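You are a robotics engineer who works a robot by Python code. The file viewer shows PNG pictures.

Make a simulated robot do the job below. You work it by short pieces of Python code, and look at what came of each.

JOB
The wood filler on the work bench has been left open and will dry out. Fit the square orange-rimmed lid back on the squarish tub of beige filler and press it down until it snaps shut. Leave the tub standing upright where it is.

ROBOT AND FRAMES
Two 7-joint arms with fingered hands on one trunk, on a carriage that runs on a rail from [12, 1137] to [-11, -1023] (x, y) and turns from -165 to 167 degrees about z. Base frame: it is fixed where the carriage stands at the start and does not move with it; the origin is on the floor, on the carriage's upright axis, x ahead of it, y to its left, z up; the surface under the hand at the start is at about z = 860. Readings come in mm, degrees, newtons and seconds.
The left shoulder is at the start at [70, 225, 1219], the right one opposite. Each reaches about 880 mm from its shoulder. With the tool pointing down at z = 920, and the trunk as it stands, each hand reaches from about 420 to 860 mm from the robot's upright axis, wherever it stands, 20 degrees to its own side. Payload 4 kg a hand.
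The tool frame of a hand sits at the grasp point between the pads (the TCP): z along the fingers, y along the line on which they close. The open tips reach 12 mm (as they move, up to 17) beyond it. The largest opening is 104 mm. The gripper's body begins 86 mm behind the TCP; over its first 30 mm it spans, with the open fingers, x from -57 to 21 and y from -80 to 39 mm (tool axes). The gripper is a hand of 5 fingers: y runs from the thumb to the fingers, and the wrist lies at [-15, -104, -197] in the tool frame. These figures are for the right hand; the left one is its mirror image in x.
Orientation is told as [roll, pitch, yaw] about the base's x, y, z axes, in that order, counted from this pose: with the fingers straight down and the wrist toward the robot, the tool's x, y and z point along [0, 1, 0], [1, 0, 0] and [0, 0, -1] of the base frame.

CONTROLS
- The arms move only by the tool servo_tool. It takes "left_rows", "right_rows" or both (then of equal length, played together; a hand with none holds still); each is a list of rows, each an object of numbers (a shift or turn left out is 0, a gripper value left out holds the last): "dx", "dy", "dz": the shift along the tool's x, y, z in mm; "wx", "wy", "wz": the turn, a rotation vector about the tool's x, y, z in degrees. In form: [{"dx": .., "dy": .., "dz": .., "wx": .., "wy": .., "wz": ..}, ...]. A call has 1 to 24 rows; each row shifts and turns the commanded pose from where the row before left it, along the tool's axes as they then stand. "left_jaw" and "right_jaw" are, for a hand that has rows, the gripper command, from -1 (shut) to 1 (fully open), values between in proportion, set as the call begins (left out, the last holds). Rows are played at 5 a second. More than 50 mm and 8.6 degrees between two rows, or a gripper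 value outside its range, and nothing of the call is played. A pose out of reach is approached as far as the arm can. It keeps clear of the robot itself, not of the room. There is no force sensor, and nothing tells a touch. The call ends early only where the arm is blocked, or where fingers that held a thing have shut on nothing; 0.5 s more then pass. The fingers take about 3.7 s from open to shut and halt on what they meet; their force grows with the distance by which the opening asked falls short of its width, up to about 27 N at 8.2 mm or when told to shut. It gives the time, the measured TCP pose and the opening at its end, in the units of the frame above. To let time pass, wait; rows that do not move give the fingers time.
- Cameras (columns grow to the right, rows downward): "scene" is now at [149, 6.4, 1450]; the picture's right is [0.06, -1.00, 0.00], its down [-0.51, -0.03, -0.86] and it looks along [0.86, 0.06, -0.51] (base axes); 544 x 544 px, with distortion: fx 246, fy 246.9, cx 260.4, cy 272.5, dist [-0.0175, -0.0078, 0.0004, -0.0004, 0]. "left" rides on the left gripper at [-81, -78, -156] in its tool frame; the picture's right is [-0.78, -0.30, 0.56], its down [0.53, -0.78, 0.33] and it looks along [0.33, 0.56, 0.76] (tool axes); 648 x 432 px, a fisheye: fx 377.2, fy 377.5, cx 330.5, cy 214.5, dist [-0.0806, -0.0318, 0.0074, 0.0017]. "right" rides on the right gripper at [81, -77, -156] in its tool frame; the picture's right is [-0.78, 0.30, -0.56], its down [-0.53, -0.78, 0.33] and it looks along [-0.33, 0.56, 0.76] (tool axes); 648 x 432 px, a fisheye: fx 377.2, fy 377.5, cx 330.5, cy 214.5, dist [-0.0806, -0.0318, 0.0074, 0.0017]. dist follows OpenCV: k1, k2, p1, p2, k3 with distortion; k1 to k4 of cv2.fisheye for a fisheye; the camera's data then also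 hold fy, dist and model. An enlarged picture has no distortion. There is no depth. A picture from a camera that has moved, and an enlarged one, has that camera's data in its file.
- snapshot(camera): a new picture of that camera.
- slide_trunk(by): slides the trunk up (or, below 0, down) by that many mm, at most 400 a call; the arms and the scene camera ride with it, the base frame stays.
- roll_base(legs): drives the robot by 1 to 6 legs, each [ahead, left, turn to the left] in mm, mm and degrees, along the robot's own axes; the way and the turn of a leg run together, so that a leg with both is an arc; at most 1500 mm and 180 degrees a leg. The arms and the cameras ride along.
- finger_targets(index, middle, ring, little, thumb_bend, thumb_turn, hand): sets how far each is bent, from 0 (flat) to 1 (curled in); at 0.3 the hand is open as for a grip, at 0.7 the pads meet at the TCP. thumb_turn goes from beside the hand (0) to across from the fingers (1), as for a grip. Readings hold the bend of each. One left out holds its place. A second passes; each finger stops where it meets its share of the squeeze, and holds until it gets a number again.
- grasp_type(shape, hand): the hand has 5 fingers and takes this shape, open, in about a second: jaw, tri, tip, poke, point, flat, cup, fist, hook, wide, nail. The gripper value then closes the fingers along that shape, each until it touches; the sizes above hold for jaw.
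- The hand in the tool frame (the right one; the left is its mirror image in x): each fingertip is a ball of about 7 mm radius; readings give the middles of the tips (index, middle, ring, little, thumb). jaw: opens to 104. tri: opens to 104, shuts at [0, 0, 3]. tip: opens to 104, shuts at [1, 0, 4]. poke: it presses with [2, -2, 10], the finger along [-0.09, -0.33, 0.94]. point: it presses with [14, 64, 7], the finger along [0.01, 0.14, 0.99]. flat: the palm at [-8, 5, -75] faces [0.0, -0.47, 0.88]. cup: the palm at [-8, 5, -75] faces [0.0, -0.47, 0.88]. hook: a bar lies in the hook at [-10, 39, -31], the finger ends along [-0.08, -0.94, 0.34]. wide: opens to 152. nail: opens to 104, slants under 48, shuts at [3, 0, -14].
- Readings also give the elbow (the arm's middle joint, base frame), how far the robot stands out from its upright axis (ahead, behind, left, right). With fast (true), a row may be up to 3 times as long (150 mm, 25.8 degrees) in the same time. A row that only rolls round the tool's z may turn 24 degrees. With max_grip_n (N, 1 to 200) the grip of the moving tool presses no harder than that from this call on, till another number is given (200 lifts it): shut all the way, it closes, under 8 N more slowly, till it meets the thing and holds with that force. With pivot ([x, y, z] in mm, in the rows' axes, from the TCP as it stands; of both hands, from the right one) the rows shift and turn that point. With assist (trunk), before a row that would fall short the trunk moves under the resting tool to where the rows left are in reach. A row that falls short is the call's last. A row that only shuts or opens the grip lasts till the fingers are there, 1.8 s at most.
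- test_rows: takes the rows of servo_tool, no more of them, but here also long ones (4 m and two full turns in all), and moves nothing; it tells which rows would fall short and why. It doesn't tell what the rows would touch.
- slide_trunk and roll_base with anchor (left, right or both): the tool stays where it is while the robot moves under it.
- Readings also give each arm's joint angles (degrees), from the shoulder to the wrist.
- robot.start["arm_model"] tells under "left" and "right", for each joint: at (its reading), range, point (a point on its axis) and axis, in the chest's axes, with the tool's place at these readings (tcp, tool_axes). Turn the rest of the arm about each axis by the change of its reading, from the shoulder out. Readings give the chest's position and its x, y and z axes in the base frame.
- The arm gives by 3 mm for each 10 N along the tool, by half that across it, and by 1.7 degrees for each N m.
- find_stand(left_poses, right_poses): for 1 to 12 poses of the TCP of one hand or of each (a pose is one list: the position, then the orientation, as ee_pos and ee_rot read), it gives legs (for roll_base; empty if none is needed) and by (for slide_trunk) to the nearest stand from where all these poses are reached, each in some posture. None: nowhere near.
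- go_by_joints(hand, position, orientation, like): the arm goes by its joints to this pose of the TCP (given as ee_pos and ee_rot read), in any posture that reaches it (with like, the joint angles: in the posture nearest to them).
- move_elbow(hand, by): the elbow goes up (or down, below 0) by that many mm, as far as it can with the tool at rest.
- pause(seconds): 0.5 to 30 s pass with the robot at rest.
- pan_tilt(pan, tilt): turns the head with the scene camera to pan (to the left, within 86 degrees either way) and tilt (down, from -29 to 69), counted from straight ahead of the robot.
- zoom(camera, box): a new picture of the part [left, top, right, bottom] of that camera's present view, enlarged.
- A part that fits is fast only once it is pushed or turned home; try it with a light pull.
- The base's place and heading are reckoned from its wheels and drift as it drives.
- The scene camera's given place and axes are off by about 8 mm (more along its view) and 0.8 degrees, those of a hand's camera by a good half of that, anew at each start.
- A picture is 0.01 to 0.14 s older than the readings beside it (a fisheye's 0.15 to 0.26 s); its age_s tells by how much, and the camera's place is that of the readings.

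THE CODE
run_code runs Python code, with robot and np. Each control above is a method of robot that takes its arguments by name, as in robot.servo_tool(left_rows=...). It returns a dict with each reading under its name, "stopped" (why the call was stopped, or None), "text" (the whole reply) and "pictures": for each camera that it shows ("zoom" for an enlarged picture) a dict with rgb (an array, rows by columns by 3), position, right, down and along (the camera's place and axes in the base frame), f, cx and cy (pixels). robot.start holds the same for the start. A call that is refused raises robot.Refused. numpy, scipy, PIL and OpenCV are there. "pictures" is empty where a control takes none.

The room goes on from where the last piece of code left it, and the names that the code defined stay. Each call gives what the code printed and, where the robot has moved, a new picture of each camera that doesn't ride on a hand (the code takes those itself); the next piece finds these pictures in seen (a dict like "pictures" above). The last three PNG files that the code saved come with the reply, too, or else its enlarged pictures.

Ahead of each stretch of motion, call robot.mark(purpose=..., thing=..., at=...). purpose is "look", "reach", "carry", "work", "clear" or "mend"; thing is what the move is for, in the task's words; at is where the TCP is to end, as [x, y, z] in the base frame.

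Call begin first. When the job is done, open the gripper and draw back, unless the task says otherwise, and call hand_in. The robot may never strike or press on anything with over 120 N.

Request:
begin()

```text
The code runs in /workdir/runs/start0.
clock: 0.0
left_ee_pos: [525.2, 338.3, 1146.9]
left_ee_rot: [0.0, 0.0, -0.1]
left_grip_width: 103.5
left_shape: jaw
left_bend: [0.3, 0.3, 0.3, 0.3, 0.3, 0.97]
left_fingertips: [[-6.2, 58.4, 3.2], [11.0, 58.7, 3.6], [28.0, 59.4, 0.4], [42.5, 56.7, -18.6], [-0.1, -59.2, 1.5]]
left_joint angles: [57.5, 59.3, -24.2, 114.0, 63.3, -100.7, 33.4]
left_elbow: [231.8, 515.1, 1138.5]
right_ee_pos: [489.1, -181.8, 1209.3]
right_ee_rot: [0.0, 0.0, 0.0]
right_grip_width: 103.7
right_shape: jaw
right_bend: [0.3, 0.3, 0.3, 0.3, 0.3, 0.97]
right_fingertips: [[5.4, 58.5, 2.4], [-10.5, 58.8, 4.3], [-27.7, 58.5, -0.4], [-43.1, 57.1, -17.9], [0.0, -58.8, 2.8]]
right_joint angles: [109.5, 51.8, -76.5, 119.6, 80.5, -94.9, 66.2]
right_elbow: [280.7, -482.0, 1298.8]
trunk travel left (down, up): [-714.0, 226.0]
robot x, y, heading: [-1.2, 0.1, 0.0]
stands out: [601.0, 228.0, 1358.0, 1244.0]
chest position: [0.3, 1.2, 1218.2]
chest axes: [[1.0, 0.0, 0.0], [0.0, 1.0, 0.0], [0.0, 0.0, 1.0]]
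head pan, tilt: [3.7, 30.5]
at 0 s; pictures: scene
```

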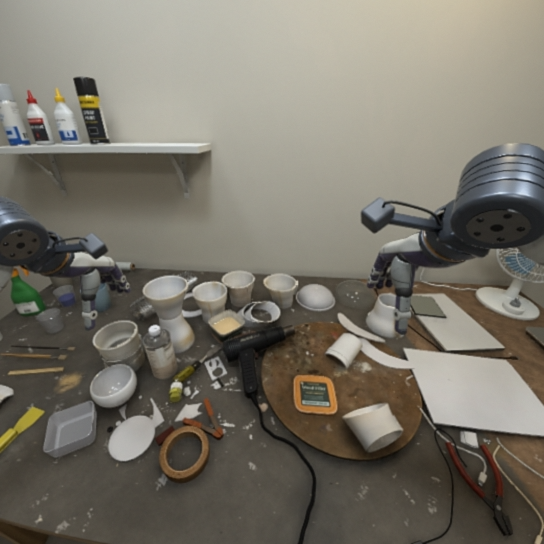

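```python
from PIL import Image
import cv2, json
def save(p,name,scale=1):
    im=Image.fromarray(p['rgb'])
    if scale!=1: im=im.resize((int(im.width*scale),int(im.height*scale)),Image.LANCZOS)
    im.save(name)
def cam(p): return {k:v for k,v in p.items() if k!='rgb'}
s0=robot.start['pictures']['scene']; print(cam(s0))
z1=robot.zoom(camera='scene',box=[182,280,272,370])['pictures']['zoom']; print(cam(z1),z1['rgb'].shape)
z2=robot.zoom(camera='scene',box=[270,350,360,440])['pictures']['zoom']; print(cam(z2))
z3=robot.zoom(camera='scene',box=[130,240,430,540])['pictures']['zoom']; print(cam(z3))
save(z1,'a.png');save(z2,'b.png');save(z3,'c.png')
print(robot.start['arm_model'])
```

```text
{'position': array([ 149. ,    6.4, 1450. ]), 'right': array([ 0.0646, -0.9979,  0.    ]), 'down': array([-0.5065, -0.0328, -0.8616]), 'along': array([ 0.8598,  0.0556, -0.5075]), 'f': 246.0, 'cx': 260.4, 'cy': 272.5, 'fy': 246.9, 'dist': array([-0.0175, -0.0078,  0.0004, -0.0004,  0.    ]), 'model': 'radial', 'age_s': 0.029}
{'position': array([ 149. ,    6.4, 1450. ]), 'right': array([ 0.0646, -0.9979,  0.    ]), 'down': array([-0.5065, -0.0328, -0.8616]), 'along': array([ 0.8598,  0.0556, -0.5075]), 'f': 1480.9, 'cx': 473.8, 'cy': -44.3, 'age_s': 0.029} (544, 544, 3)
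{'position': array([ 149. ,    6.4, 1450. ]), 'right': array([ 0.0646, -0.9979,  0.    ]), 'down': array([-0.5065, -0.0328, -0.8616]), 'along': array([ 0.8598,  0.0556, -0.5075]), 'f': 1455.6, 'cx': -55.9, 'cy': -457.9, 'age_s': 0.029}
{'position': array([ 149. ,    6.4, 1450. ]), 'right': array([ 0.0646, -0.9979,  0.    ]), 'down': array([-0.5065, -0.0328, -0.8616]), 'along': array([ 0.8598,  0.0556, -0.5075]), 'f': 422.0, 'cx': 234.2, 'cy': 57.2, 'age_s': 0.029}
{'left': {'at': [57.5, 59.32, -24.16, 114.0, 63.35, -100.66, 33.37], 'range': [[-66.0, 170.0], [-23.0, 147.0], [-147.0, 147.0], [2.0, 144.0], [-164.0, 164.0], [-115.0, 115.0], [-172.0, 172.0]], 'point': [[70.0, 155.0, 0.0], [70.0, 225.0, 0.0], [113.9, 312.7, -28.0], [232.0, 513.2, -81.6], [302.0, 471.9, -16.2], [420.4, 354.3, 123.4], [453.5, 354.3, 79.5]], 'axis': [[0.0, -1.0, 0.0], [0.5373, 0.0, 0.8434], [-0.4303, -0.8601, 0.2741], [0.4419, -0.4655, -0.7669], [-0.5441, 0.5406, -0.6416], [-0.4392, -0.8351, -0.3311], [-0.6018, -0.0001, 0.7986]], 'slides': [False, False, False, False, False, False, False], 'tcp': [524.8, 339.3, -73.8], 'tool_axes': [[-0.0001, 1.0, 0.0001], [1.0, 0.0001, 0.0], [0.0, 0.0001, -1.0]]}, 'right': {'at': [109.5, 51.75, -76.5, 119.63, 80.5, -94.92, 66.23], 'range': [[-66.0, 170.0], [-23.0, 147.0], [-147.0, 147.0], [2.0, 144.0], [-164.0, 164.0], [-115.0, 115.0], [-172.0, 172.0]], 'point': [[70.0, -155.0, 0.0], [70.0, -225.0, 0.0], [129.5, -305.1, 21.1], [281.2, -480.0, 79.8], [325.3, -394.3, 119.9], [384.0, -196.0, 187.5], [417.0, -196.0, 143.5]], 'axis': [[0.0, -1.0, 0.0], [0.3338, 0.0, -0.9426], [0.5836, -0.7853, 0.2067], [-0.4974, -0.1445, 0.8554], [0.2695, 0.9115, 0.3107], [0.7312, -0.4037, 0.5499], [0.6012, 0.0005, -0.7991]], 'slides': [False, False, False, False, False, False, False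], 'tcp': [488.3, -180.9, -9.8], 'tool_axes': [[0.0002, 1.0, 0.0008], [1.0, -0.0002, -0.0008], [-0.0008, 0.0008, -1.0]]}}
at 0 s; pictures: a.png, b.png, c.png
```

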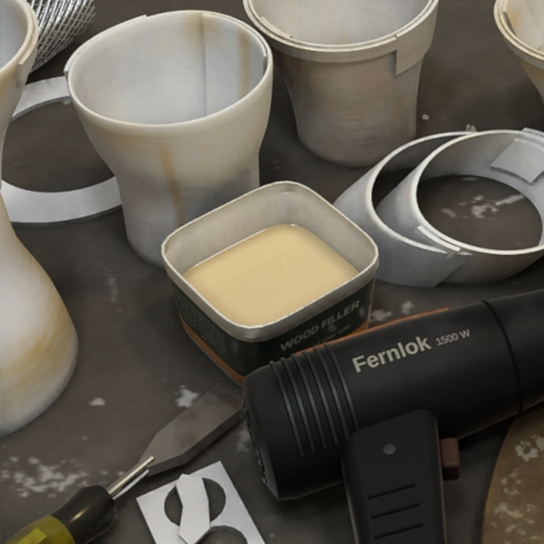

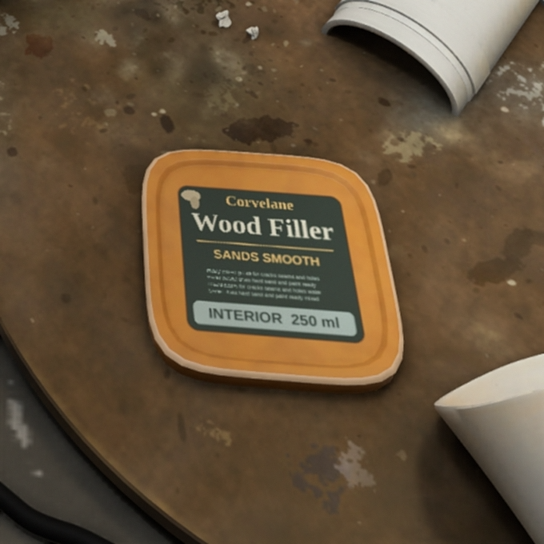

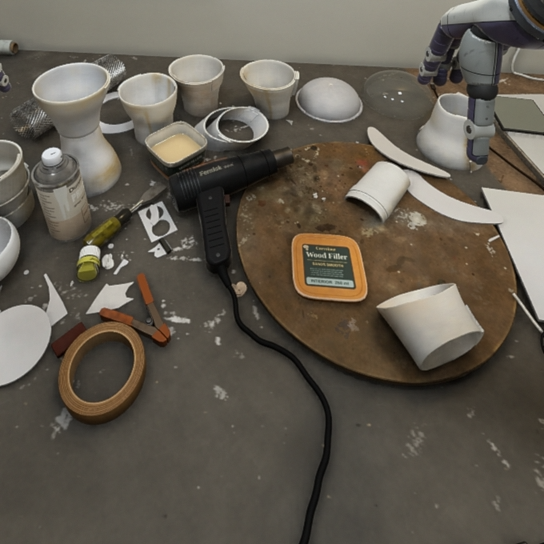

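```python
L0=robot.snapshot(camera='left')['pictures']['left']; R0=robot.snapshot(camera='right')['pictures']['right']
print(cam(L0));print(cam(R0))
save(L0,'a.png',1.5);save(R0,'b.png',1.5)
def ray(p,uv):
    uv=np.array(uv,float).reshape(-1,1,2)
    K=np.array([[p['f'],0,p['cx']],[0,p.get('fy',p['f']),p['cy']],[0,0,1]])
    if 'dist' in p and p.get('model')=='radial': n=cv2.undistortPoints(uv,K,np.array(p['dist']))
    elif 'dist' in p: n=cv2.fisheye.undistortPoints(uv,K,np.array(p['dist'],float))
    else: n=cv2.undistortPoints(uv,K,None)
    n=n.reshape(-1,2)
    d=n[:,:1]*p['right']+n[:,1:]*p['down']+p['along']
    return d/np.linalg.norm(d,axis=1,keepdims=True)
def onz(p,uv,z):
    d=ray(p,uv); o=np.array(p['position'])
    return o+d*((z-o[2])/d[:,2:])
def proj(p,P):
    P=np.array(P,float).reshape(-1,3)-p['position']
    c=np.stack([P@p['right'],P@p['down'],P@p['along']],1)
    K=np.array([[p['f'],0,p['cx']],[0,p.get('fy',p['f']),p['cy']],[0,0,1]])
    if 'dist' in p and p.get('model')=='radial': u,_=cv2.projectPoints(c,np.zeros(3),np.zeros(3),K,np.array(p['dist']))
    elif 'dist' in p: u,_=cv2.fisheye.projectPoints(c.reshape(-1,1,3),np.zeros(3),np.zeros(3),K,np.array(p['dist'],float))
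    else: u,_=cv2.projectPoints(c,np.zeros(3),np.zeros(3),K,None)
    return u.reshape(-1,2)
np.set_printoptions(precision=1,suppress=True)
print(onz(z2,[[145,147],[368,160],[413,388],[150,372]],880))
print(onz(z1,[[153,243],[289,173],[392,255],[245,338]],910))
```

```text
{'position': array([ 447.4,  258. , 1299.5]), 'right': array([-0.2954, -0.7758, -0.5575]), 'down': array([-0.7767,  0.5349, -0.3327]), 'along': array([ 0.5563,  0.3347, -0.7605]), 'f': 377.2, 'cx': 330.5, 'cy': 214.5, 'fy': 377.5, 'dist': array([-0.0806, -0.0318,  0.0074,  0.0017]), 'model': 'fisheye', 'age_s': 0.243}
{'position': array([ 411.3, -100. , 1366.2]), 'right': array([ 0.2965, -0.7763,  0.5562]), 'down': array([-0.777 , -0.5347, -0.332 ]), 'along': array([ 0.5552, -0.3338, -0.7618]), 'f': 377.2, 'cx': 330.5, 'cy': 214.5, 'fy': 377.5, 'dist': array([-0.0806, -0.0318,  0.0074,  0.0017]), 'model': 'fisheye', 'age_s': 0.207}
[[ 582.5  -56.7  880. ]
 [ 582.2 -156.1  880. ]
 [ 480.5 -154.7  880. ]
 [ 480.1  -53.1  880. ]]
[[747.3 218.8 910. ]
 [811.2 155.7 910. ]
 [746.2  88.9 910. ]
 [681.  155.3 910. ]]
at 0 s; pictures: a.png, b.png
```

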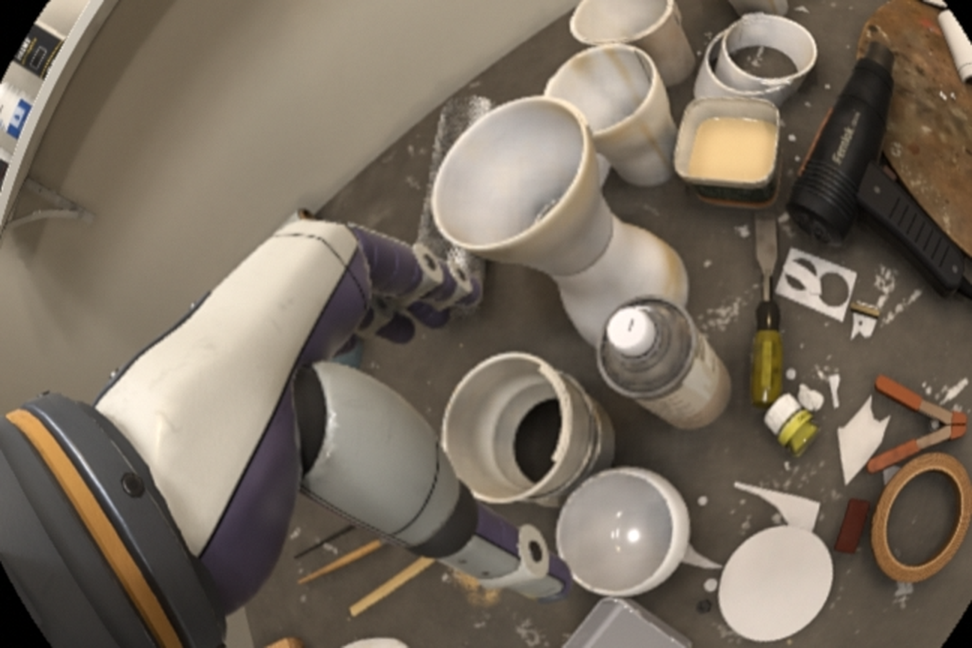

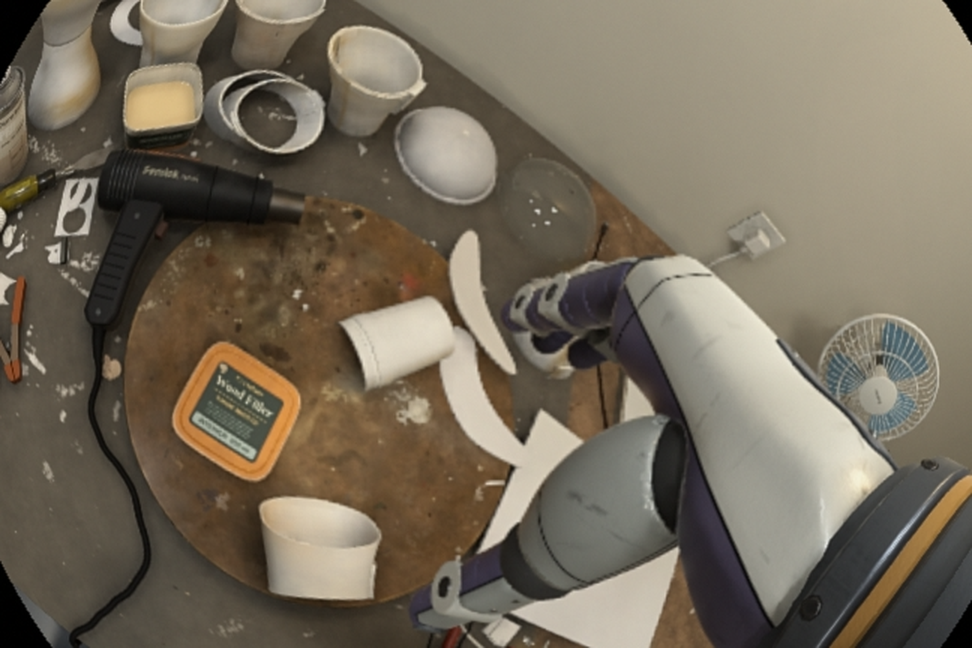

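```python
zl=robot.zoom(camera='left',box=[440,55,540,145])['pictures']['zoom']
zr=robot.zoom(camera='right',box=[60,25,160,115])['pictures']['zoom']
zr2=robot.zoom(camera='right',box=[100,220,220,330])['pictures']['zoom']
for z in (zl,zr,zr2): print(cam(z),z['rgb'].shape)
save(zl,'a.png');save(zr,'b.png');save(zr2,'c.png')
```

```text
{'position': array([ 447.4,  258. , 1299.5]), 'right': array([-0.3, -0.8, -0.6]), 'down': array([-0.8,  0.5, -0.3]), 'along': array([ 0.6,  0.3, -0.8]), 'f': 1561.3, 'cx': -477.3, 'cy': 903.1, 'age_s': 0.243} (648, 648, 3)
{'position': array([ 411.3, -100. , 1366.2]), 'right': array([ 0.3, -0.8,  0.6]), 'down': array([-0.8, -0.5, -0.3]), 'along': array([ 0.6, -0.3, -0.8]), 'f': 956.7, 'cx': 1139.8, 'cy': 866.3, 'age_s': 0.207} (648, 648, 3)
{'position': array([ 411.3, -100. , 1366.2]), 'right': array([ 0.3, -0.8,  0.6]), 'down': array([-0.8, -0.5, -0.3]), 'along': array([ 0.6, -0.3, -0.8]), 'f': 1355.5, 'cx': 1059.7, 'cy': 48.3, 'age_s': 0.207} (648, 648, 3)
at 0 s; pictures: a.png, b.png, c.png
```

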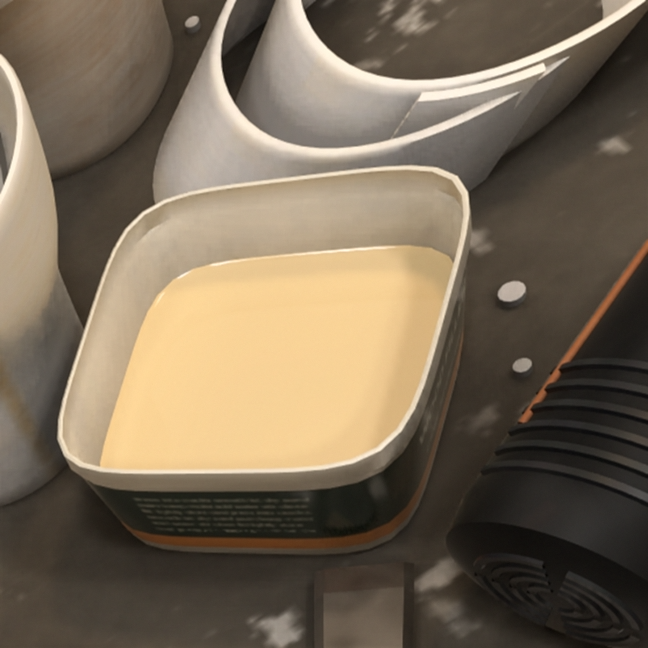

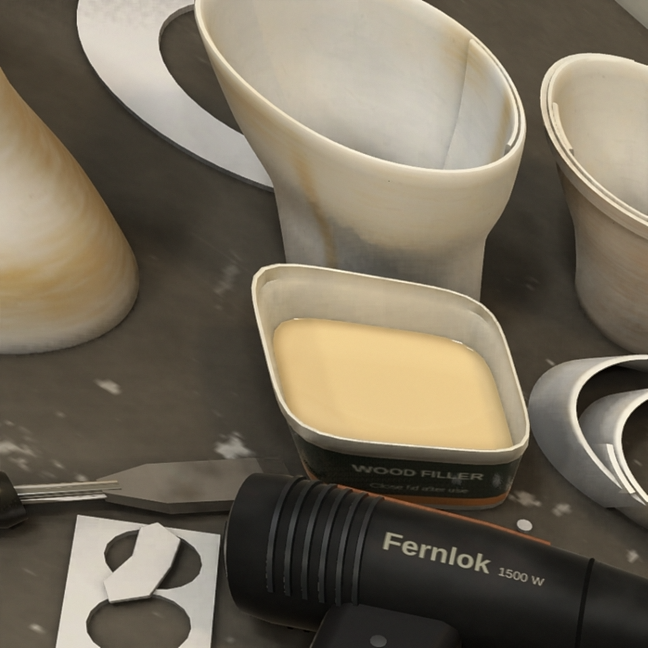

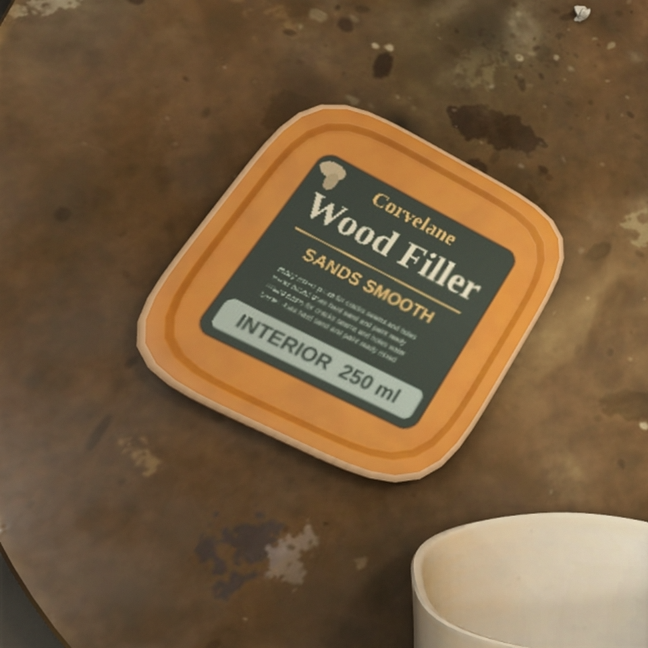

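```python
from scipy.optimize import least_squares
from scipy.spatial.transform import Rotation as Rot
np.set_printoptions(precision=2,suppress=True)
T1=[(162,250),(168,236),(200,217),(235,198),(270,183),(287,181),(303,185),(330,205),(355,225),(374,243),(378,256),(372,268),(345,284),(310,303),(270,323),(252,327),(235,323),(205,303),(180,278),(165,261)]
TL=[(60,432),(68,390),(95,305),(120,245),(137,218),(160,202),(230,184),(320,172),(410,166),(440,168),(460,180),(469,200),(468,235),(450,310),(425,390),(408,425),(385,450),(350,466),(300,473),(200,477),(110,473),(80,466),(64,452)]
TR=[(252,285),(257,271),(275,264),(320,267),(400,280),(460,293),(485,306),(500,328),(515,370),(528,420),(527,440),(515,452),(490,455),(420,450),(340,439),(305,428),(285,410),(272,375),(258,320)]
def sres(P,q):
    cx,cy,th,a,b,n=q
    c,s=np.cos(np.radians(th)),np.sin(np.radians(th))
    x=(P[:,0]-cx)*c+(P[:,1]-cy)*s; y=-(P[:,0]-cx)*s+(P[:,1]-cy)*c
    r=(np.abs(x/a)**n+np.abs(y/b)**n)**(1/n)
    return np.hypot(x,y)*(1-1/r)
def sfit(P,th0):
    r=least_squares(lambda q:sres(P,q),[*P[:,:2].mean(0),th0,45,45,5]); return r.x,np.std(r.fun)
for z in (900,910,920,930):
    print(z)
    for p,T in ((z1,T1),(zl,TL),(zr,TR)): print(' ',*sfit(onz(p,T,z),45))
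def tri(obs):
    A=np.zeros((3,3));b=np.zeros(3)
    for p,uv in obs:
        d=ray(p,uv)[0];M=np.eye(3)-np.outer(d,d);A+=M;b+=M@p['position']
    X=np.linalg.solve(A,b)
    return X,[round(float(np.linalg.norm(np.cross(X-p['position'],ray(p,uv)[0]))),1) for p,uv in obs]
L2=[(142,200),(145,173),(156,157),(175,150),(230,151),(290,155),(330,161),(352,171),(368,188),(383,230),(395,285),(403,340),(402,362),(392,378),(373,386),(310,384),(240,378),(195,371),(172,360),(157,343),(149,310),(144,260)]
LR=[(137,345),(142,310),(175,255),(230,180),(275,130),(300,110),(322,104),(350,107),(420,137),(490,175),(535,203),(556,222),(564,245),(561,275),(530,335),(490,405),(455,455),(435,472),(395,482),(365,476),(290,447),(210,405),(165,380),(145,362)]
for z in (870,880,890,900):
    print(z)
    for p,T in ((z2,L2),(zr2,LR)): print(' ',*sfit(onz(p,T,z),0))
print(tri([(z2,(191,197)),(zr2,(332,173))]), tri([(z2,(166,122)),(zr2,(383,65))]),tri([(z2,(346,465)),(zr2,(300,545))]))
```

```text
900
  [757.14 157.95  44.76  48.78  48.05   4.79] 0.6624147199293957
  [761.64 156.72  45.17  48.78  49.21   4.72] 0.26783357300272526
  [748.39 152.04  45.04  49.09  48.35   4.99] 0.44606134458980407
910
  [746.08 155.2   44.76  47.9   47.18   4.79] 0.6503708159463286
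  [753.77 159.25  45.17  47.56  47.98   4.72] 0.26112935339053844
  [741.16 146.63  45.04  48.04  47.31   4.99] 0.43649331917419254
920
  [735.02 152.44  44.76  47.01  46.31   4.79] 0.638326911951974
  [745.9  161.79  45.17  46.34  46.75   4.72] 0.25442513377151416
  [733.93 141.23  45.04  46.99  46.27   4.99] 0.4269252937597596
930
  [723.96 149.69  44.76  46.12  45.43   4.79] 0.6262830079547604
  [738.04 164.32  45.17  45.12  45.52   4.72] 0.24772091412963854
  [726.7  135.82  45.04  45.93  45.24   4.99] 0.41735726834269066
870
  [ 537.79 -106.71   -0.76   52.49   52.14    4.9 ] 0.4156574715443032
  [ 531.55 -114.68   -0.21   52.7    53.36    4.75] 0.29052239892313936
880
  [ 531.09 -104.76   -0.76   51.59   51.24    4.9 ] 0.408490963528816
  [ 529.12 -114.39   -0.21   51.64   52.28    4.75] 0.2846674533509538
890
  [ 524.39 -102.81   -0.76   50.68   50.34    4.9 ] 0.4013244553930923
  [ 526.7  -114.09   -0.21   50.58   51.21    4.75] 0.2788125080209955
900
  [ 517.68 -100.86   -0.76   49.78   49.44    4.9 ] 0.394157947250908
  [ 524.28 -113.79   -0.21   49.51   50.13    4.75] 0.27295756241127656
(array([559.35, -80.36, 875.39]), [4.8, 4.8]) (array([603.55, -72.96, 867.59]), [4.9, 4.9]) (array([ 457.25, -133.83,  862.75]), [6.4, 6.4])
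at 0 s; pictures: none, as the robot has not moved
```

```python
zs=robot.zoom(camera='scene',box=[130,250,310,400])['pictures']['zoom']
zl2=robot.zoom(camera='left',box=[280,0,620,300])['pictures']['zoom']
zr3=robot.zoom(camera='right',box=[40,0,240,170])['pictures']['zoom']
save(zs,'a.png',2);save(zl2,'b.png',1.5);save(zr3,'c.png',1.5)
print(zs['rgb'].shape,zl2['rgb'].shape,zr3['rgb'].shape)
```

```text
(544, 544, 3) (648, 648, 3) (648, 648, 3)
at 0 s; pictures: a.png, b.png, c.png
```

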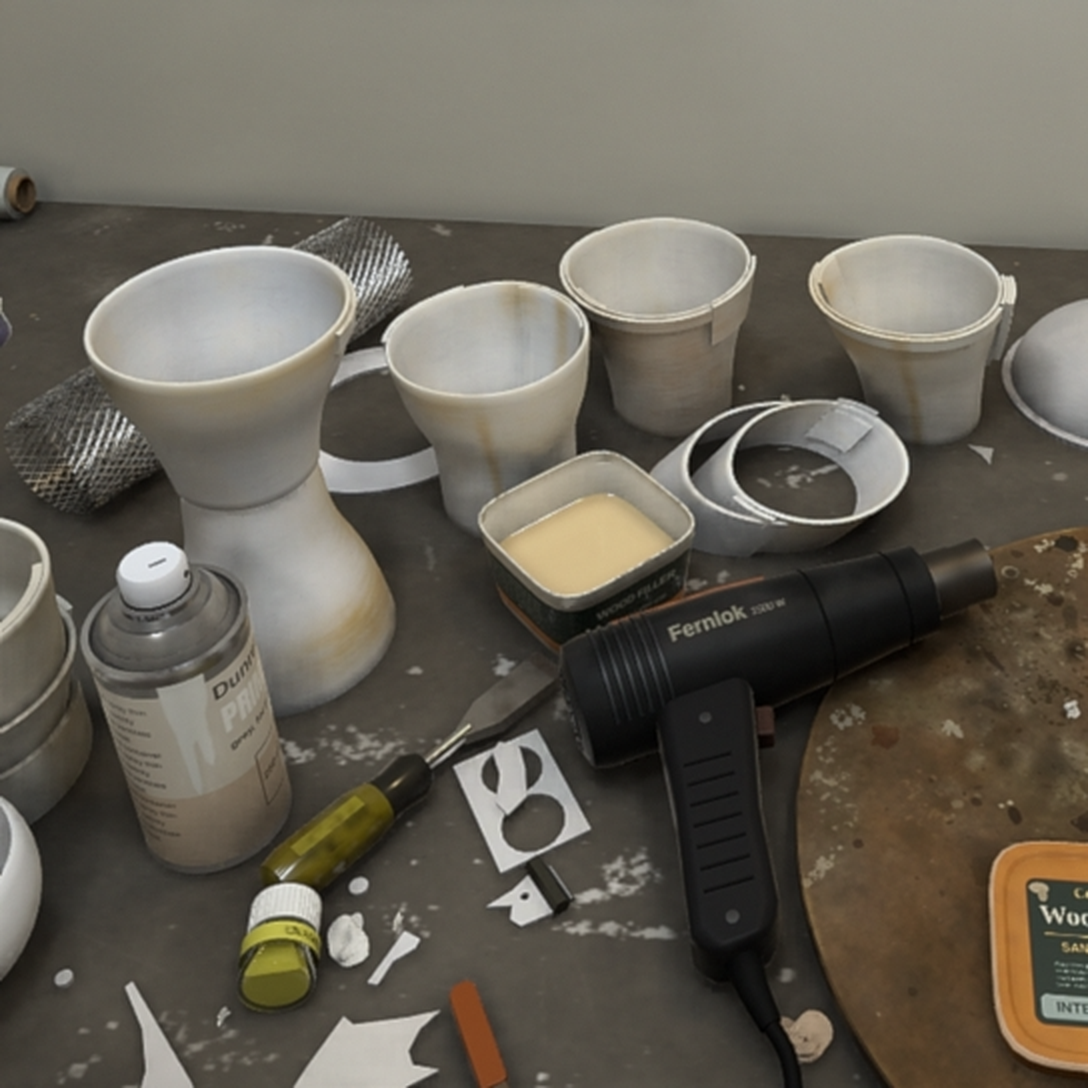

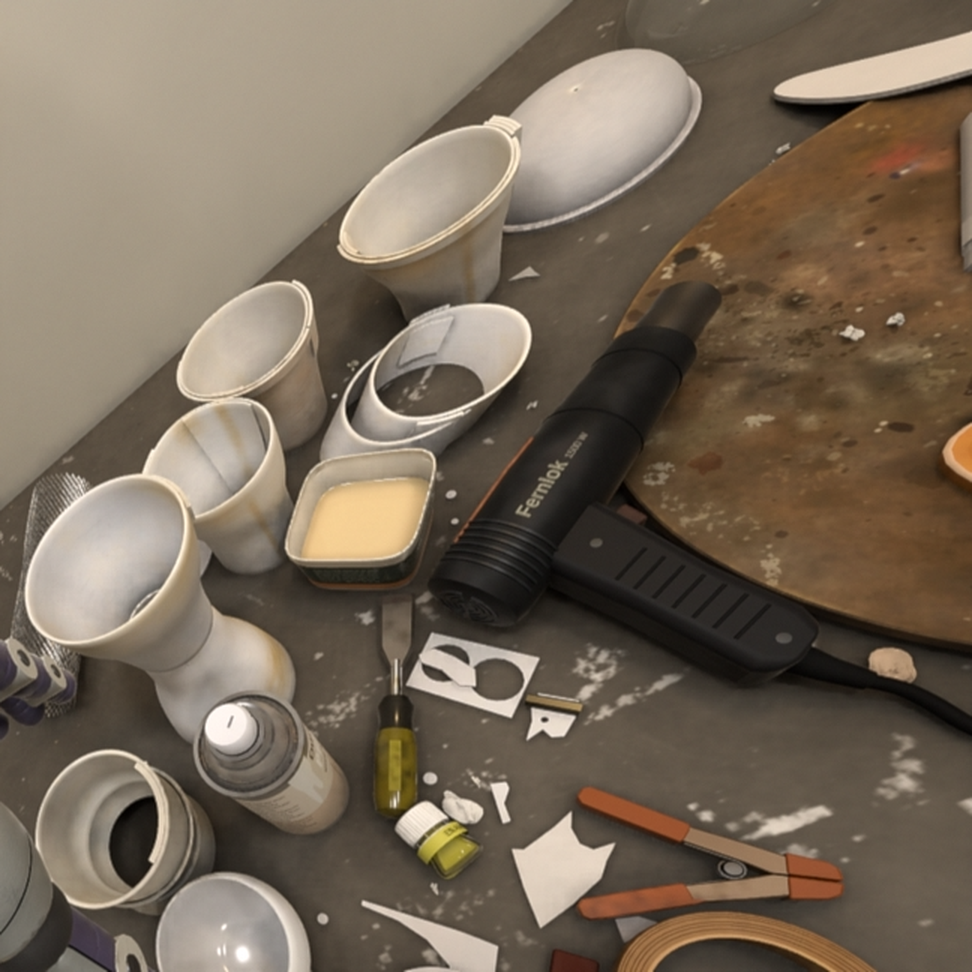

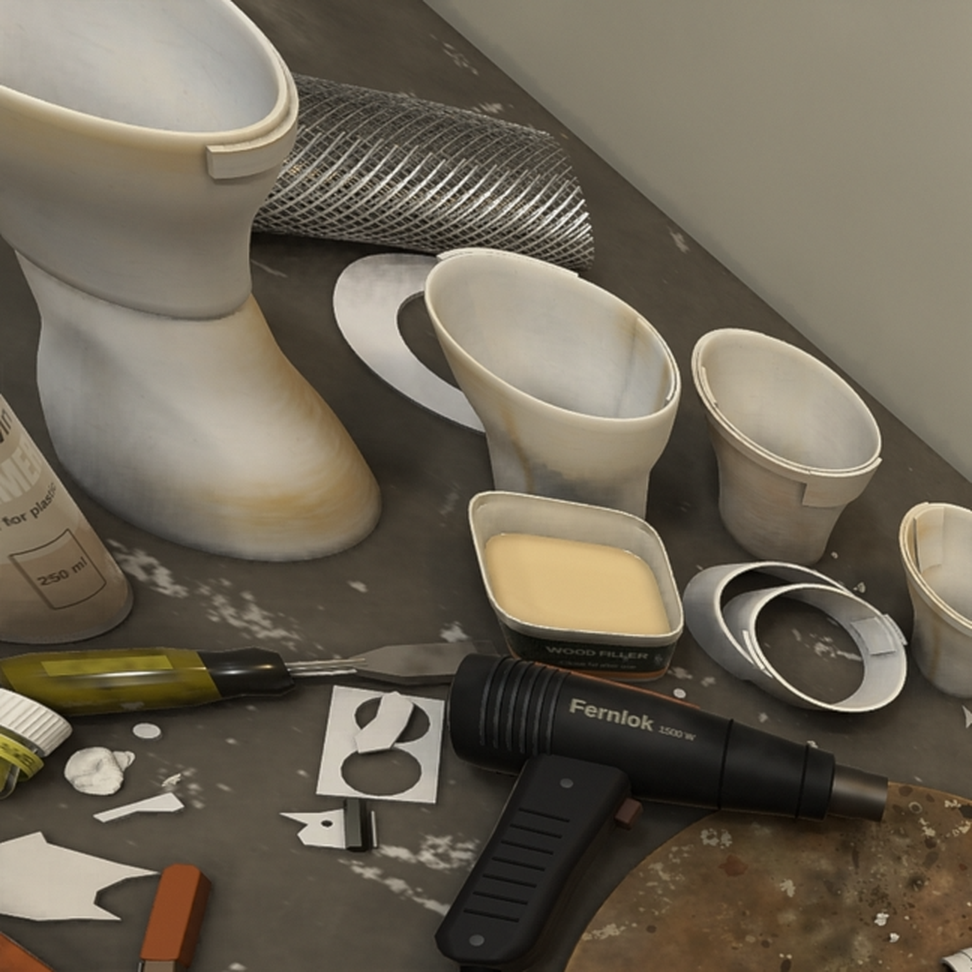

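```python
def adj(p,e):
    # e: mount error in camera axes: shift(3 mm), rotvec(3 deg)
    q=dict(p); R=np.stack([p['right'],p['down'],p['along']],1)
    q['position']=p['position']+R@e[:3]; R2=R@Rot.from_rotvec(np.radians(e[3:6])).as_matrix()
    q['right'],q['down'],q['along']=R2.T; return q
def S(u):return ('s',zs,np.array(u)/2-.25)
def Lf(u):return ('l',zl2,np.array(u)/1.5-.17)
def Rt(u):return ('r',zr3,np.array(u)/1.5-.17)
tracks=[([S((705,717)),Lf((596,542)),Rt((566,783))],None),([S((732,916)),Lf((783,637)),Rt((476,940))],None),
([S((454,766)),Lf((407,682)),Rt((334,686))],861),([S((537,730)),Lf((432,633)),Rt((445,700))],861),([S((591,830)),Lf((539,656)),Rt((436,802))],861),([S((503,873)),Lf((513,717)),Rt((317,795))],861),
([S((358,885)),Lf((430,778)),Rt((146,731))],None),([S((526,897)),Lf((545,719)),Rt((327,823))],None),([S((884,736)),Lf((707,462)),Rt((733,866))],None),([S((1072,708)),Lf((851,333)),Rt((884,919))],None),
([S((64,977)),Lf((322,918))],None),([('l',zl,(511,292)),('r',zr,(524,525))],None),([S((157,563)),Lf((231,722))],None),
([('s',z2,(191,197)),('r',zr2,(332,173))],None),([('s',z2,(166,122)),('r',zr2,(383,65))],None),([('s',z2,(252,33)),('r',zr2,(581,13))],None)]
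def ba(tracks,ztol=4):
    X0=np.array([tri([(p,u) for _,p,u in t])[0] for t,_ in tracks])
    def f(v):
        E={'s':v[:6],'l':v[6:12],'r':v[12:18]}; X=v[18:].reshape(-1,3); r=[]
        for (t,z),x in zip(tracks,X):
            for c,p,u in t:
                q=adj(p,E[c]); r+=list(np.cross(x-q['position'],ray(q,u)[0])/0.5)
            if z: r.append((x[2]-z)/ztol)
        r+=list(E['s']/[5,5,8,.5,.5,.5])+list(E['l']/[3,3,4,.3,.3,.3])+list(E['r']/[3,3,4,.3,.3,.3])
        return np.array(r)
    r=least_squares(f,np.r_[np.zeros(18),X0.ravel()],loss='soft_l1',f_scale=2)
    v=r.x; return {'s':v[:6],'l':v[6:12],'r':v[12:18]},v[18:].reshape(-1,3),r
E,X,r=ba(tracks); print(E); 
for (t,_),x in zip(tracks,X): print(x,tri([(adj(p,E[c]),u) for c,p,u in t])[1])
for z in (900,905,910,915):
    print(z)
    for c,p,T in (('s',z1,T1),('l',zl,TL),('r',zr,TR)): print(' ',*sfit(onz(adj(p,E[c]),T,z),45))
for z in (870,880,890):
    print(z)
    for c,p,T in (('s',z2,L2),('r',zr2,LR)): print(' ',*sfit(onz(adj(p,E[c]),T,z),0))
def circ(P):
    r=least_squares(lambda q:np.hypot(P[:,0]-q[0],P[:,1]-q[1])-q[2],[*P[:,:2].mean(0),50]);return r.x
rims={'cup':[S([(385,345),(420,303),(470,285),(520,280),(570,300),(588,330),(565,372),(500,397),(440,395),(400,375)]),Lf([(146,468),(175,425),(215,402),(255,402),(273,430),(262,470),(230,502),(200,515)]),Rt([(426,290),(445,260),(490,250),(570,275),(640,318),(678,375),(660,418),(600,422),(520,392),(455,338)])],
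'vase':[S([(85,340),(130,283),(200,253),(280,247),(340,270),(355,300),(320,350),(240,381),(160,388),(105,372)]),Lf([(27,590),(50,525),(100,485),(150,477),(185,505),(188,555),(150,612),(90,645),(45,635)])],
'ring':[S([(725,470),(750,425),(800,402),(860,405),(900,440),(908,475),(870,515),(810,525),(750,508)]),Lf([(370,385),(395,340),(440,310),(490,304),(528,325),(520,365),(480,405),(430,425),(390,418)]),Rt([(745,625),(765,592),(810,585),(870,605),(903,650),(900,695),(860,712),(800,695),(760,660)])]}
for k,v in rims.items():
    best=min(range(870,1150,2),key=lambda z:np.std([circ(onz(adj(p,E[c]),u,z))[:2] for c,p,u in v],0).sum())
    print(k,best,[circ(onz(adj(p,E[c]),u,best)) for c,p,u in v])
```

```text
{'s': array([-0.12, -0.73, -3.76,  0.28,  0.2 , -0.22]), 'l': array([ 2.8 ,  1.21, -6.82,  0.  ,  0.27,  0.01]), 'r': array([-0.49, -5.76,  1.73,  0.16, -0.16,  0.32])}
[624.1   73.75 906.03] [0.1, 0.2, 0.3]
[530.45  51.89 894.94] [0.2, 0.2, 0.1]
[624.81 197.89 861.7 ] [0.4, 0.9, 0.6]
[650.74 163.05 859.77] [0.1, 0.6, 0.5]
[595.32 125.33 859.72] [0.7, 0.6, 0.3]
[568.21 161.1  860.5 ] [0.3, 0.3, 0.0]
[557.48 224.37 860.8 ] [0.4, 0.1, 0.4]
[557.76 148.29 859.87] [0.3, 0.1, 0.3]
[647.15 -11.2  873.46] [0.1, 0.1, 0.0]
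[ 671.5  -105.58  872.39] [0.4, 0.3, 0.3]
[506.18 335.16 861.  ] [0.0, 0.0]
[744.57  86.92 858.67] [0.2, 0.2]
[ 592.21  299.15 1017.68] [0.2, 0.2]
[563.02 -79.38 878.73] [0.1, 0.1]
[606.23 -71.99 872.85] [0.1, 0.1]
[ 662.94 -118.54  872.21] [0.2, 0.2]
900
  [762.89 156.03  44.85  49.25  48.68   4.8 ] 0.5992477045508149
  [757.02 150.17  45.15  49.04  49.58   4.72] 0.2651543881876648
  [757.27 158.67  44.87  49.65  48.61   4.99] 0.47193523987920605
905
  [757.3  154.67  44.85  48.8   48.24   4.8 ] 0.5938250078434734
  [753.11 151.47  45.15  48.43  48.97   4.72] 0.2618623541170892
  [753.62 155.93  44.87  49.12  48.09   4.99] 0.46687726274122654
910
  [751.72 153.32  44.85  48.36  47.8    4.8 ] 0.5884023111187071
  [749.19 152.76  45.15  47.82  48.35   4.72] 0.25857032005214825
  [749.97 153.19  44.87  48.59  47.57   4.99] 0.46181928561409463
915
  [746.14 151.96  44.85  47.91  47.35   4.8 ] 0.5829796144138983
  [745.28 154.05  45.15  47.21  47.73   4.72] 0.2552782859655641
  [746.32 150.45  44.87  48.05  47.05   4.99] 0.45676130851009367
870
  [ 541.31 -110.94   -0.76   53.16   52.64    4.9 ] 0.3388150810638873
  [ 538.18 -108.95   -0.36   52.78   53.41    4.75] 0.29499160116097517
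880
  [ 534.52 -108.92   -0.76   52.24   51.74    4.9 ] 0.3329988788152593
  [ 535.73 -108.71   -0.36   51.72   52.33    4.75] 0.28905048642864883
890
  [ 527.74 -106.91   -0.76   51.33   50.84    4.9 ] 0.32718267656338124
  [ 533.28 -108.48   -0.36   50.66   51.26    4.75] 0.2831093719272033
cup 968 [array([839.06, 222.53,  58.92]), array([835.33, 222.71,  56.91]), array([836.67, 221.81,  57.21])]
vase 1060 [array([718.29, 313.16,  61.46]), array([715.52, 313.45,  60.65])]
ring 890 [array([836.08,  30.62,  56.58]), array([833.14,  32.18,  56.43]), array([833.95,  31.93,  56.06])]
at 0 s; pictures: none, as the robot has not moved
```

```python
zw=robot.zoom(camera='scene',box=[344,135,544,335])['pictures']['zoom']
def Rtool(rpy): return Rot.from_euler('xyz',rpy,degrees=True).as_matrix()@np.array([[0,1,0],[1,0,0],[0,0,-1.]]).T
st=robot.start
Rr=Rtool(st['right_ee_rot']);pr=np.array(st['right_ee_pos'])
def draw(p,curves,name,scale=2,col=(0,255,0)):
    im=cv2.resize(p['rgb'],None,fx=scale,fy=scale,interpolation=cv2.INTER_CUBIC)
    for c in curves:
        u=(proj(p,c)+.5)*scale-.5
        if len(u)==1: cv2.circle(im,tuple(int(round(x)) for x in u[0]),4,(255,0,0),-1)
        else: cv2.polylines(im,[np.round(u*16).astype(np.int32)],False,col,1,cv2.LINE_AA,4)
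    Image.fromarray(im).save(name)
def ring(c,ax,r):
    ax=np.array(ax,float);ax/=np.linalg.norm(ax);a=np.cross(ax,[.3,.5,.7]);a/=np.linalg.norm(a);b=np.cross(ax,a)
    t=np.linspace(0,2*np.pi,60)[:,None];return np.array(c)+r*(np.cos(t)*a+np.sin(t)*b)
w=pr+Rr@[-15,-104,-197]; a7=Rr@[0,.6,.8]; a6=np.array([0.7312,-0.4037,0.5499])
draw(adj(zw,E['s']),[[w],ring(w+a7*55,a7,35),ring(w+a7*80,a7,35),ring(w-a6*35,a6,35),ring(w+a6*35,a6,35),[pr+Rr@[81,-77,-156]]]+[[pr+Rr@t] for t in st['right_fingertips']],'a.png')
zb=robot.zoom(camera='scene',box=[270,315,420,465])['pictures']['zoom'];save(zb,'b.png',2)
ze=robot.zoom(camera='scene',box=[290,385,340,425])['pictures']['zoom'];save(ze,'c.png',2)
```

```text
at 0 s; pictures: a.png, b.png, c.png
```

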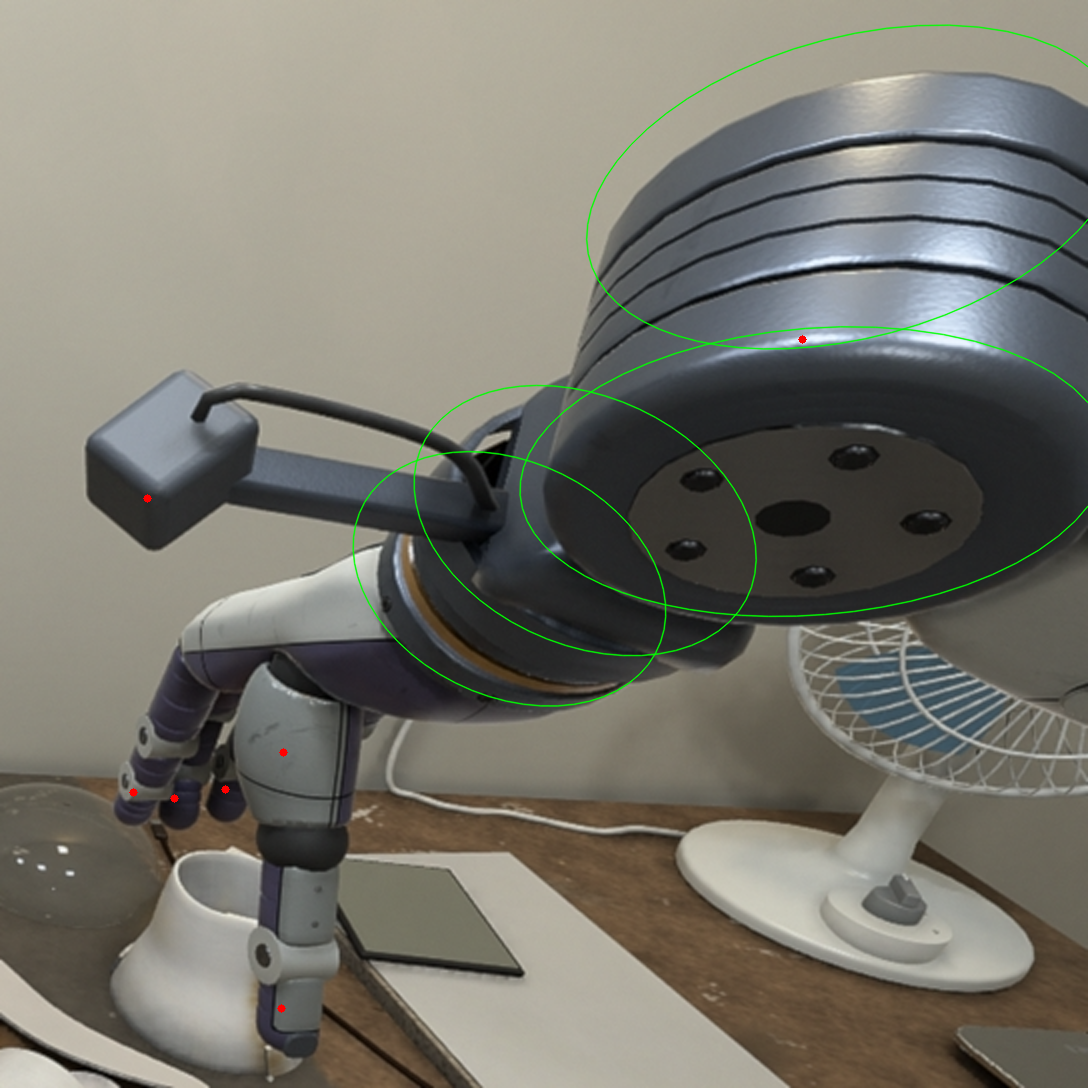

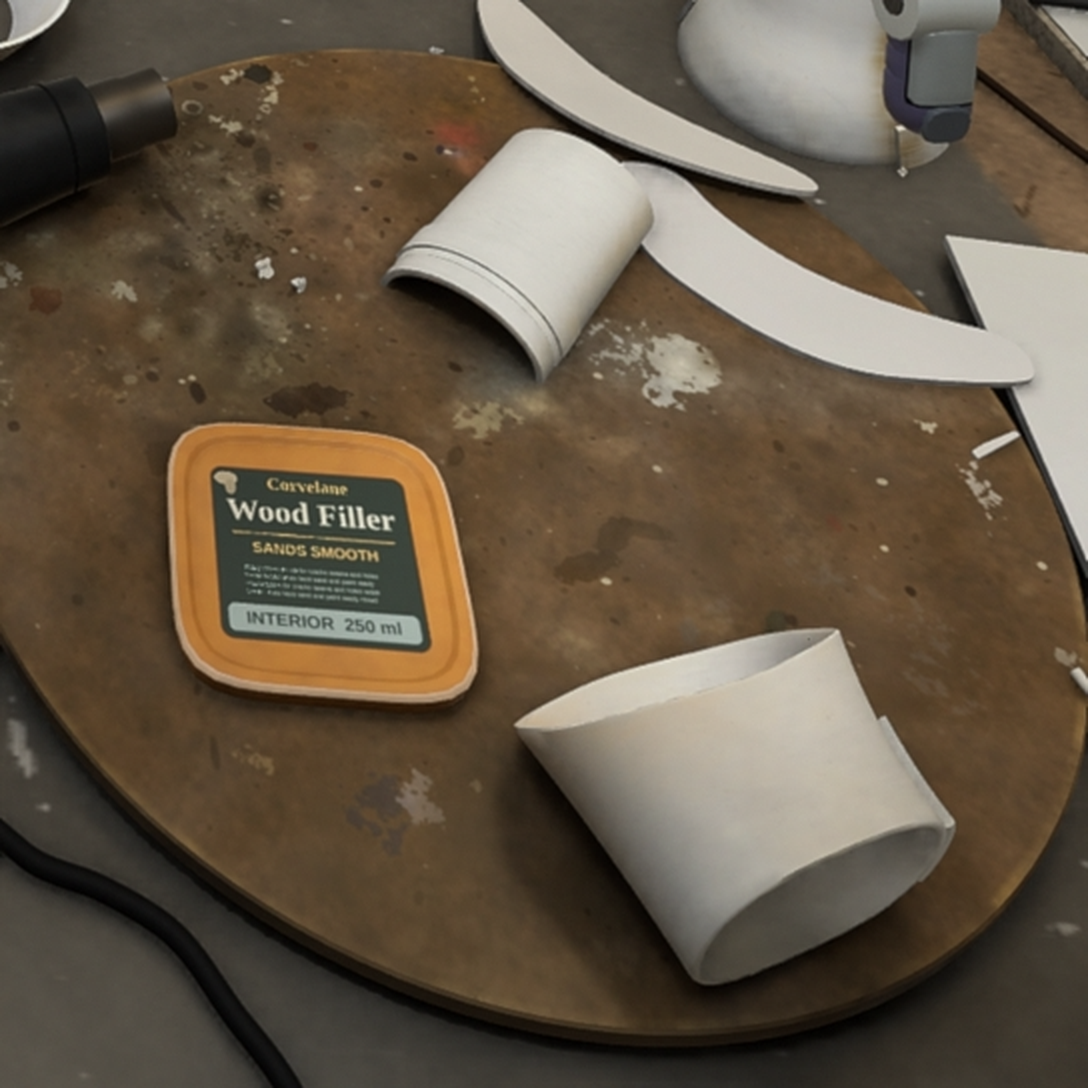

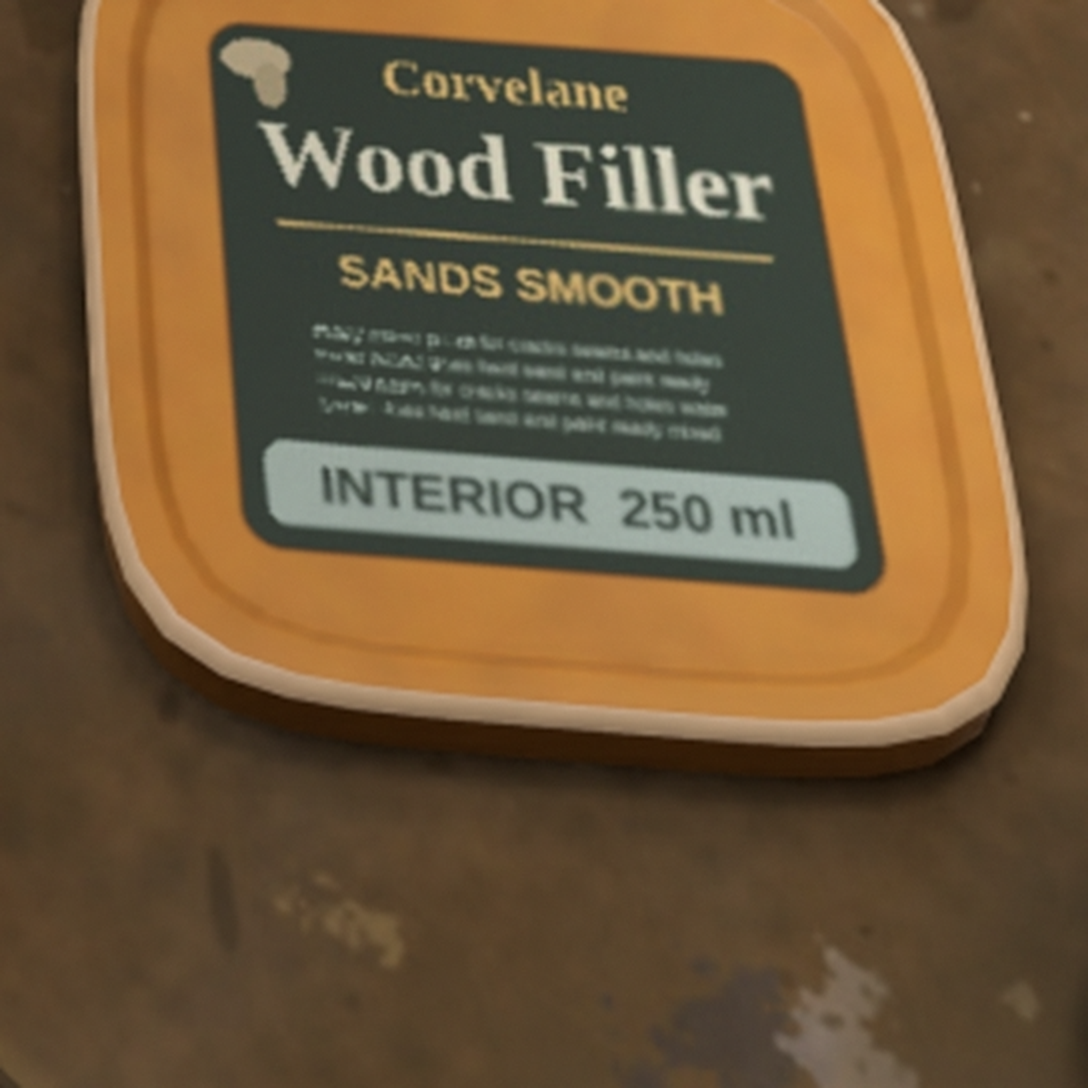

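```python
def rows_between(p0,R0,p1,R1,n):
    rows=[];rv=Rot.from_matrix(R0.T@R1).as_rotvec()/n;R=R0.copy();d=(np.array(p1,float)-p0)/n
    for i in range(n):
        s=R.T@d;w=np.degrees(rv)
        rows.append(dict(dx=s[0],dy=s[1],dz=s[2],wx=w[0],wy=w[1],wz=w[2]));R=R@Rot.from_rotvec(rv).as_matrix()
    return [{k:float(v) for k,v in r.items()} for r in rows]
def chain(p,R,wps):
    rows=[]
    for q,rpy,n in wps:
        R1=Rtool(rpy);rows+=rows_between(np.array(p,float),R,q,R1,n);p,R=np.array(q,float),R1
    return rows
pl=np.array(st['left_ee_pos']);Rl=Rtool(st['left_ee_rot'])
for yaw,g in ((0,(536,-127)),(-90,(518,-109))):
    t=robot.test_rows(left_rows=chain(pl,Rl,[((*g,980),(0,0,yaw),3),((*g,884),(0,0,yaw),1),((*g,980),(0,0,yaw),1),((737,140,990),(0,0,-45),3),((737,140,905),(0,0,-45),1)]))
    print(yaw,t['text'])
zez=adj(ze,E['s'])
a=onz(zez,[(560/2,728/2)],880)[0];print(a,[ (h,proj(zez,a-[0,0,h])*2) for h in (-2,6,8,10)])
for nm,u in {'cupL':(515,725),'cupR':(835,630),'half':(541,380),'half2':(385,280)}.items(): print(nm,onz(adj(zb,E['s']),np.array(u)/2,900 if 'cup' in nm else 873))
zf=robot.zoom(camera='left',box=[220,140,420,420])['pictures']['zoom']
draw(zf,[ring(pl+Rl@t,pl+Rl@t-zf['position'],7) for t in st['left_fingertips']],'a.png',1.5)
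zf2=robot.zoom(camera='scene',box=[40,225,150,335])['pictures']['zoom']
draw(zf2,[ring(pl+Rl@t,pl+Rl@t-zf2['position'],7) for t in st['left_fingertips']],'b.png',1.5)
zf3=robot.zoom(camera='scene',box=[345,250,435,340])['pictures']['zoom']
draw(zf3,[ring(pr+Rr@t,pr+Rr@t-zf3['position'],7) for t in st['right_fingertips']],'c.png',1.5)
```

```text
0 every row is in reach
left fingertips at the last pose, as now bent (base frame): [[774.0, 96.0, 901.0], [787.0, 108.0, 900.0], [799.0, 119.0, 904.0], [808.0, 132.0, 923.0], [695.0, 183.0, 902.0]]
-90 every row is in reach
left fingertips at the last pose, as now bent (base frame): [[774.0, 96.0, 901.0], [787.0, 108.0, 900.0], [799.0, 119.0, 904.0], [808.0, 132.0, 923.0], [695.0, 183.0, 902.0]]
[ 482.87 -105.55  880.  ] [(-2, array([[562.66, 717.4 ]])), (6, array([[553.89, 759.57]])), (8, array([[551.72, 770.02]])), (10, array([[549.55, 780.44]]))]
cupL [[ 466.11 -160.29  900.  ]]
cupR [[ 504.74 -273.41  900.  ]]
half [[ 620.5  -209.69  873.  ]]
half2 [[ 667.32 -155.64  873.  ]]
at 0 s; pictures: scene, a.png, b.png, c.png
```

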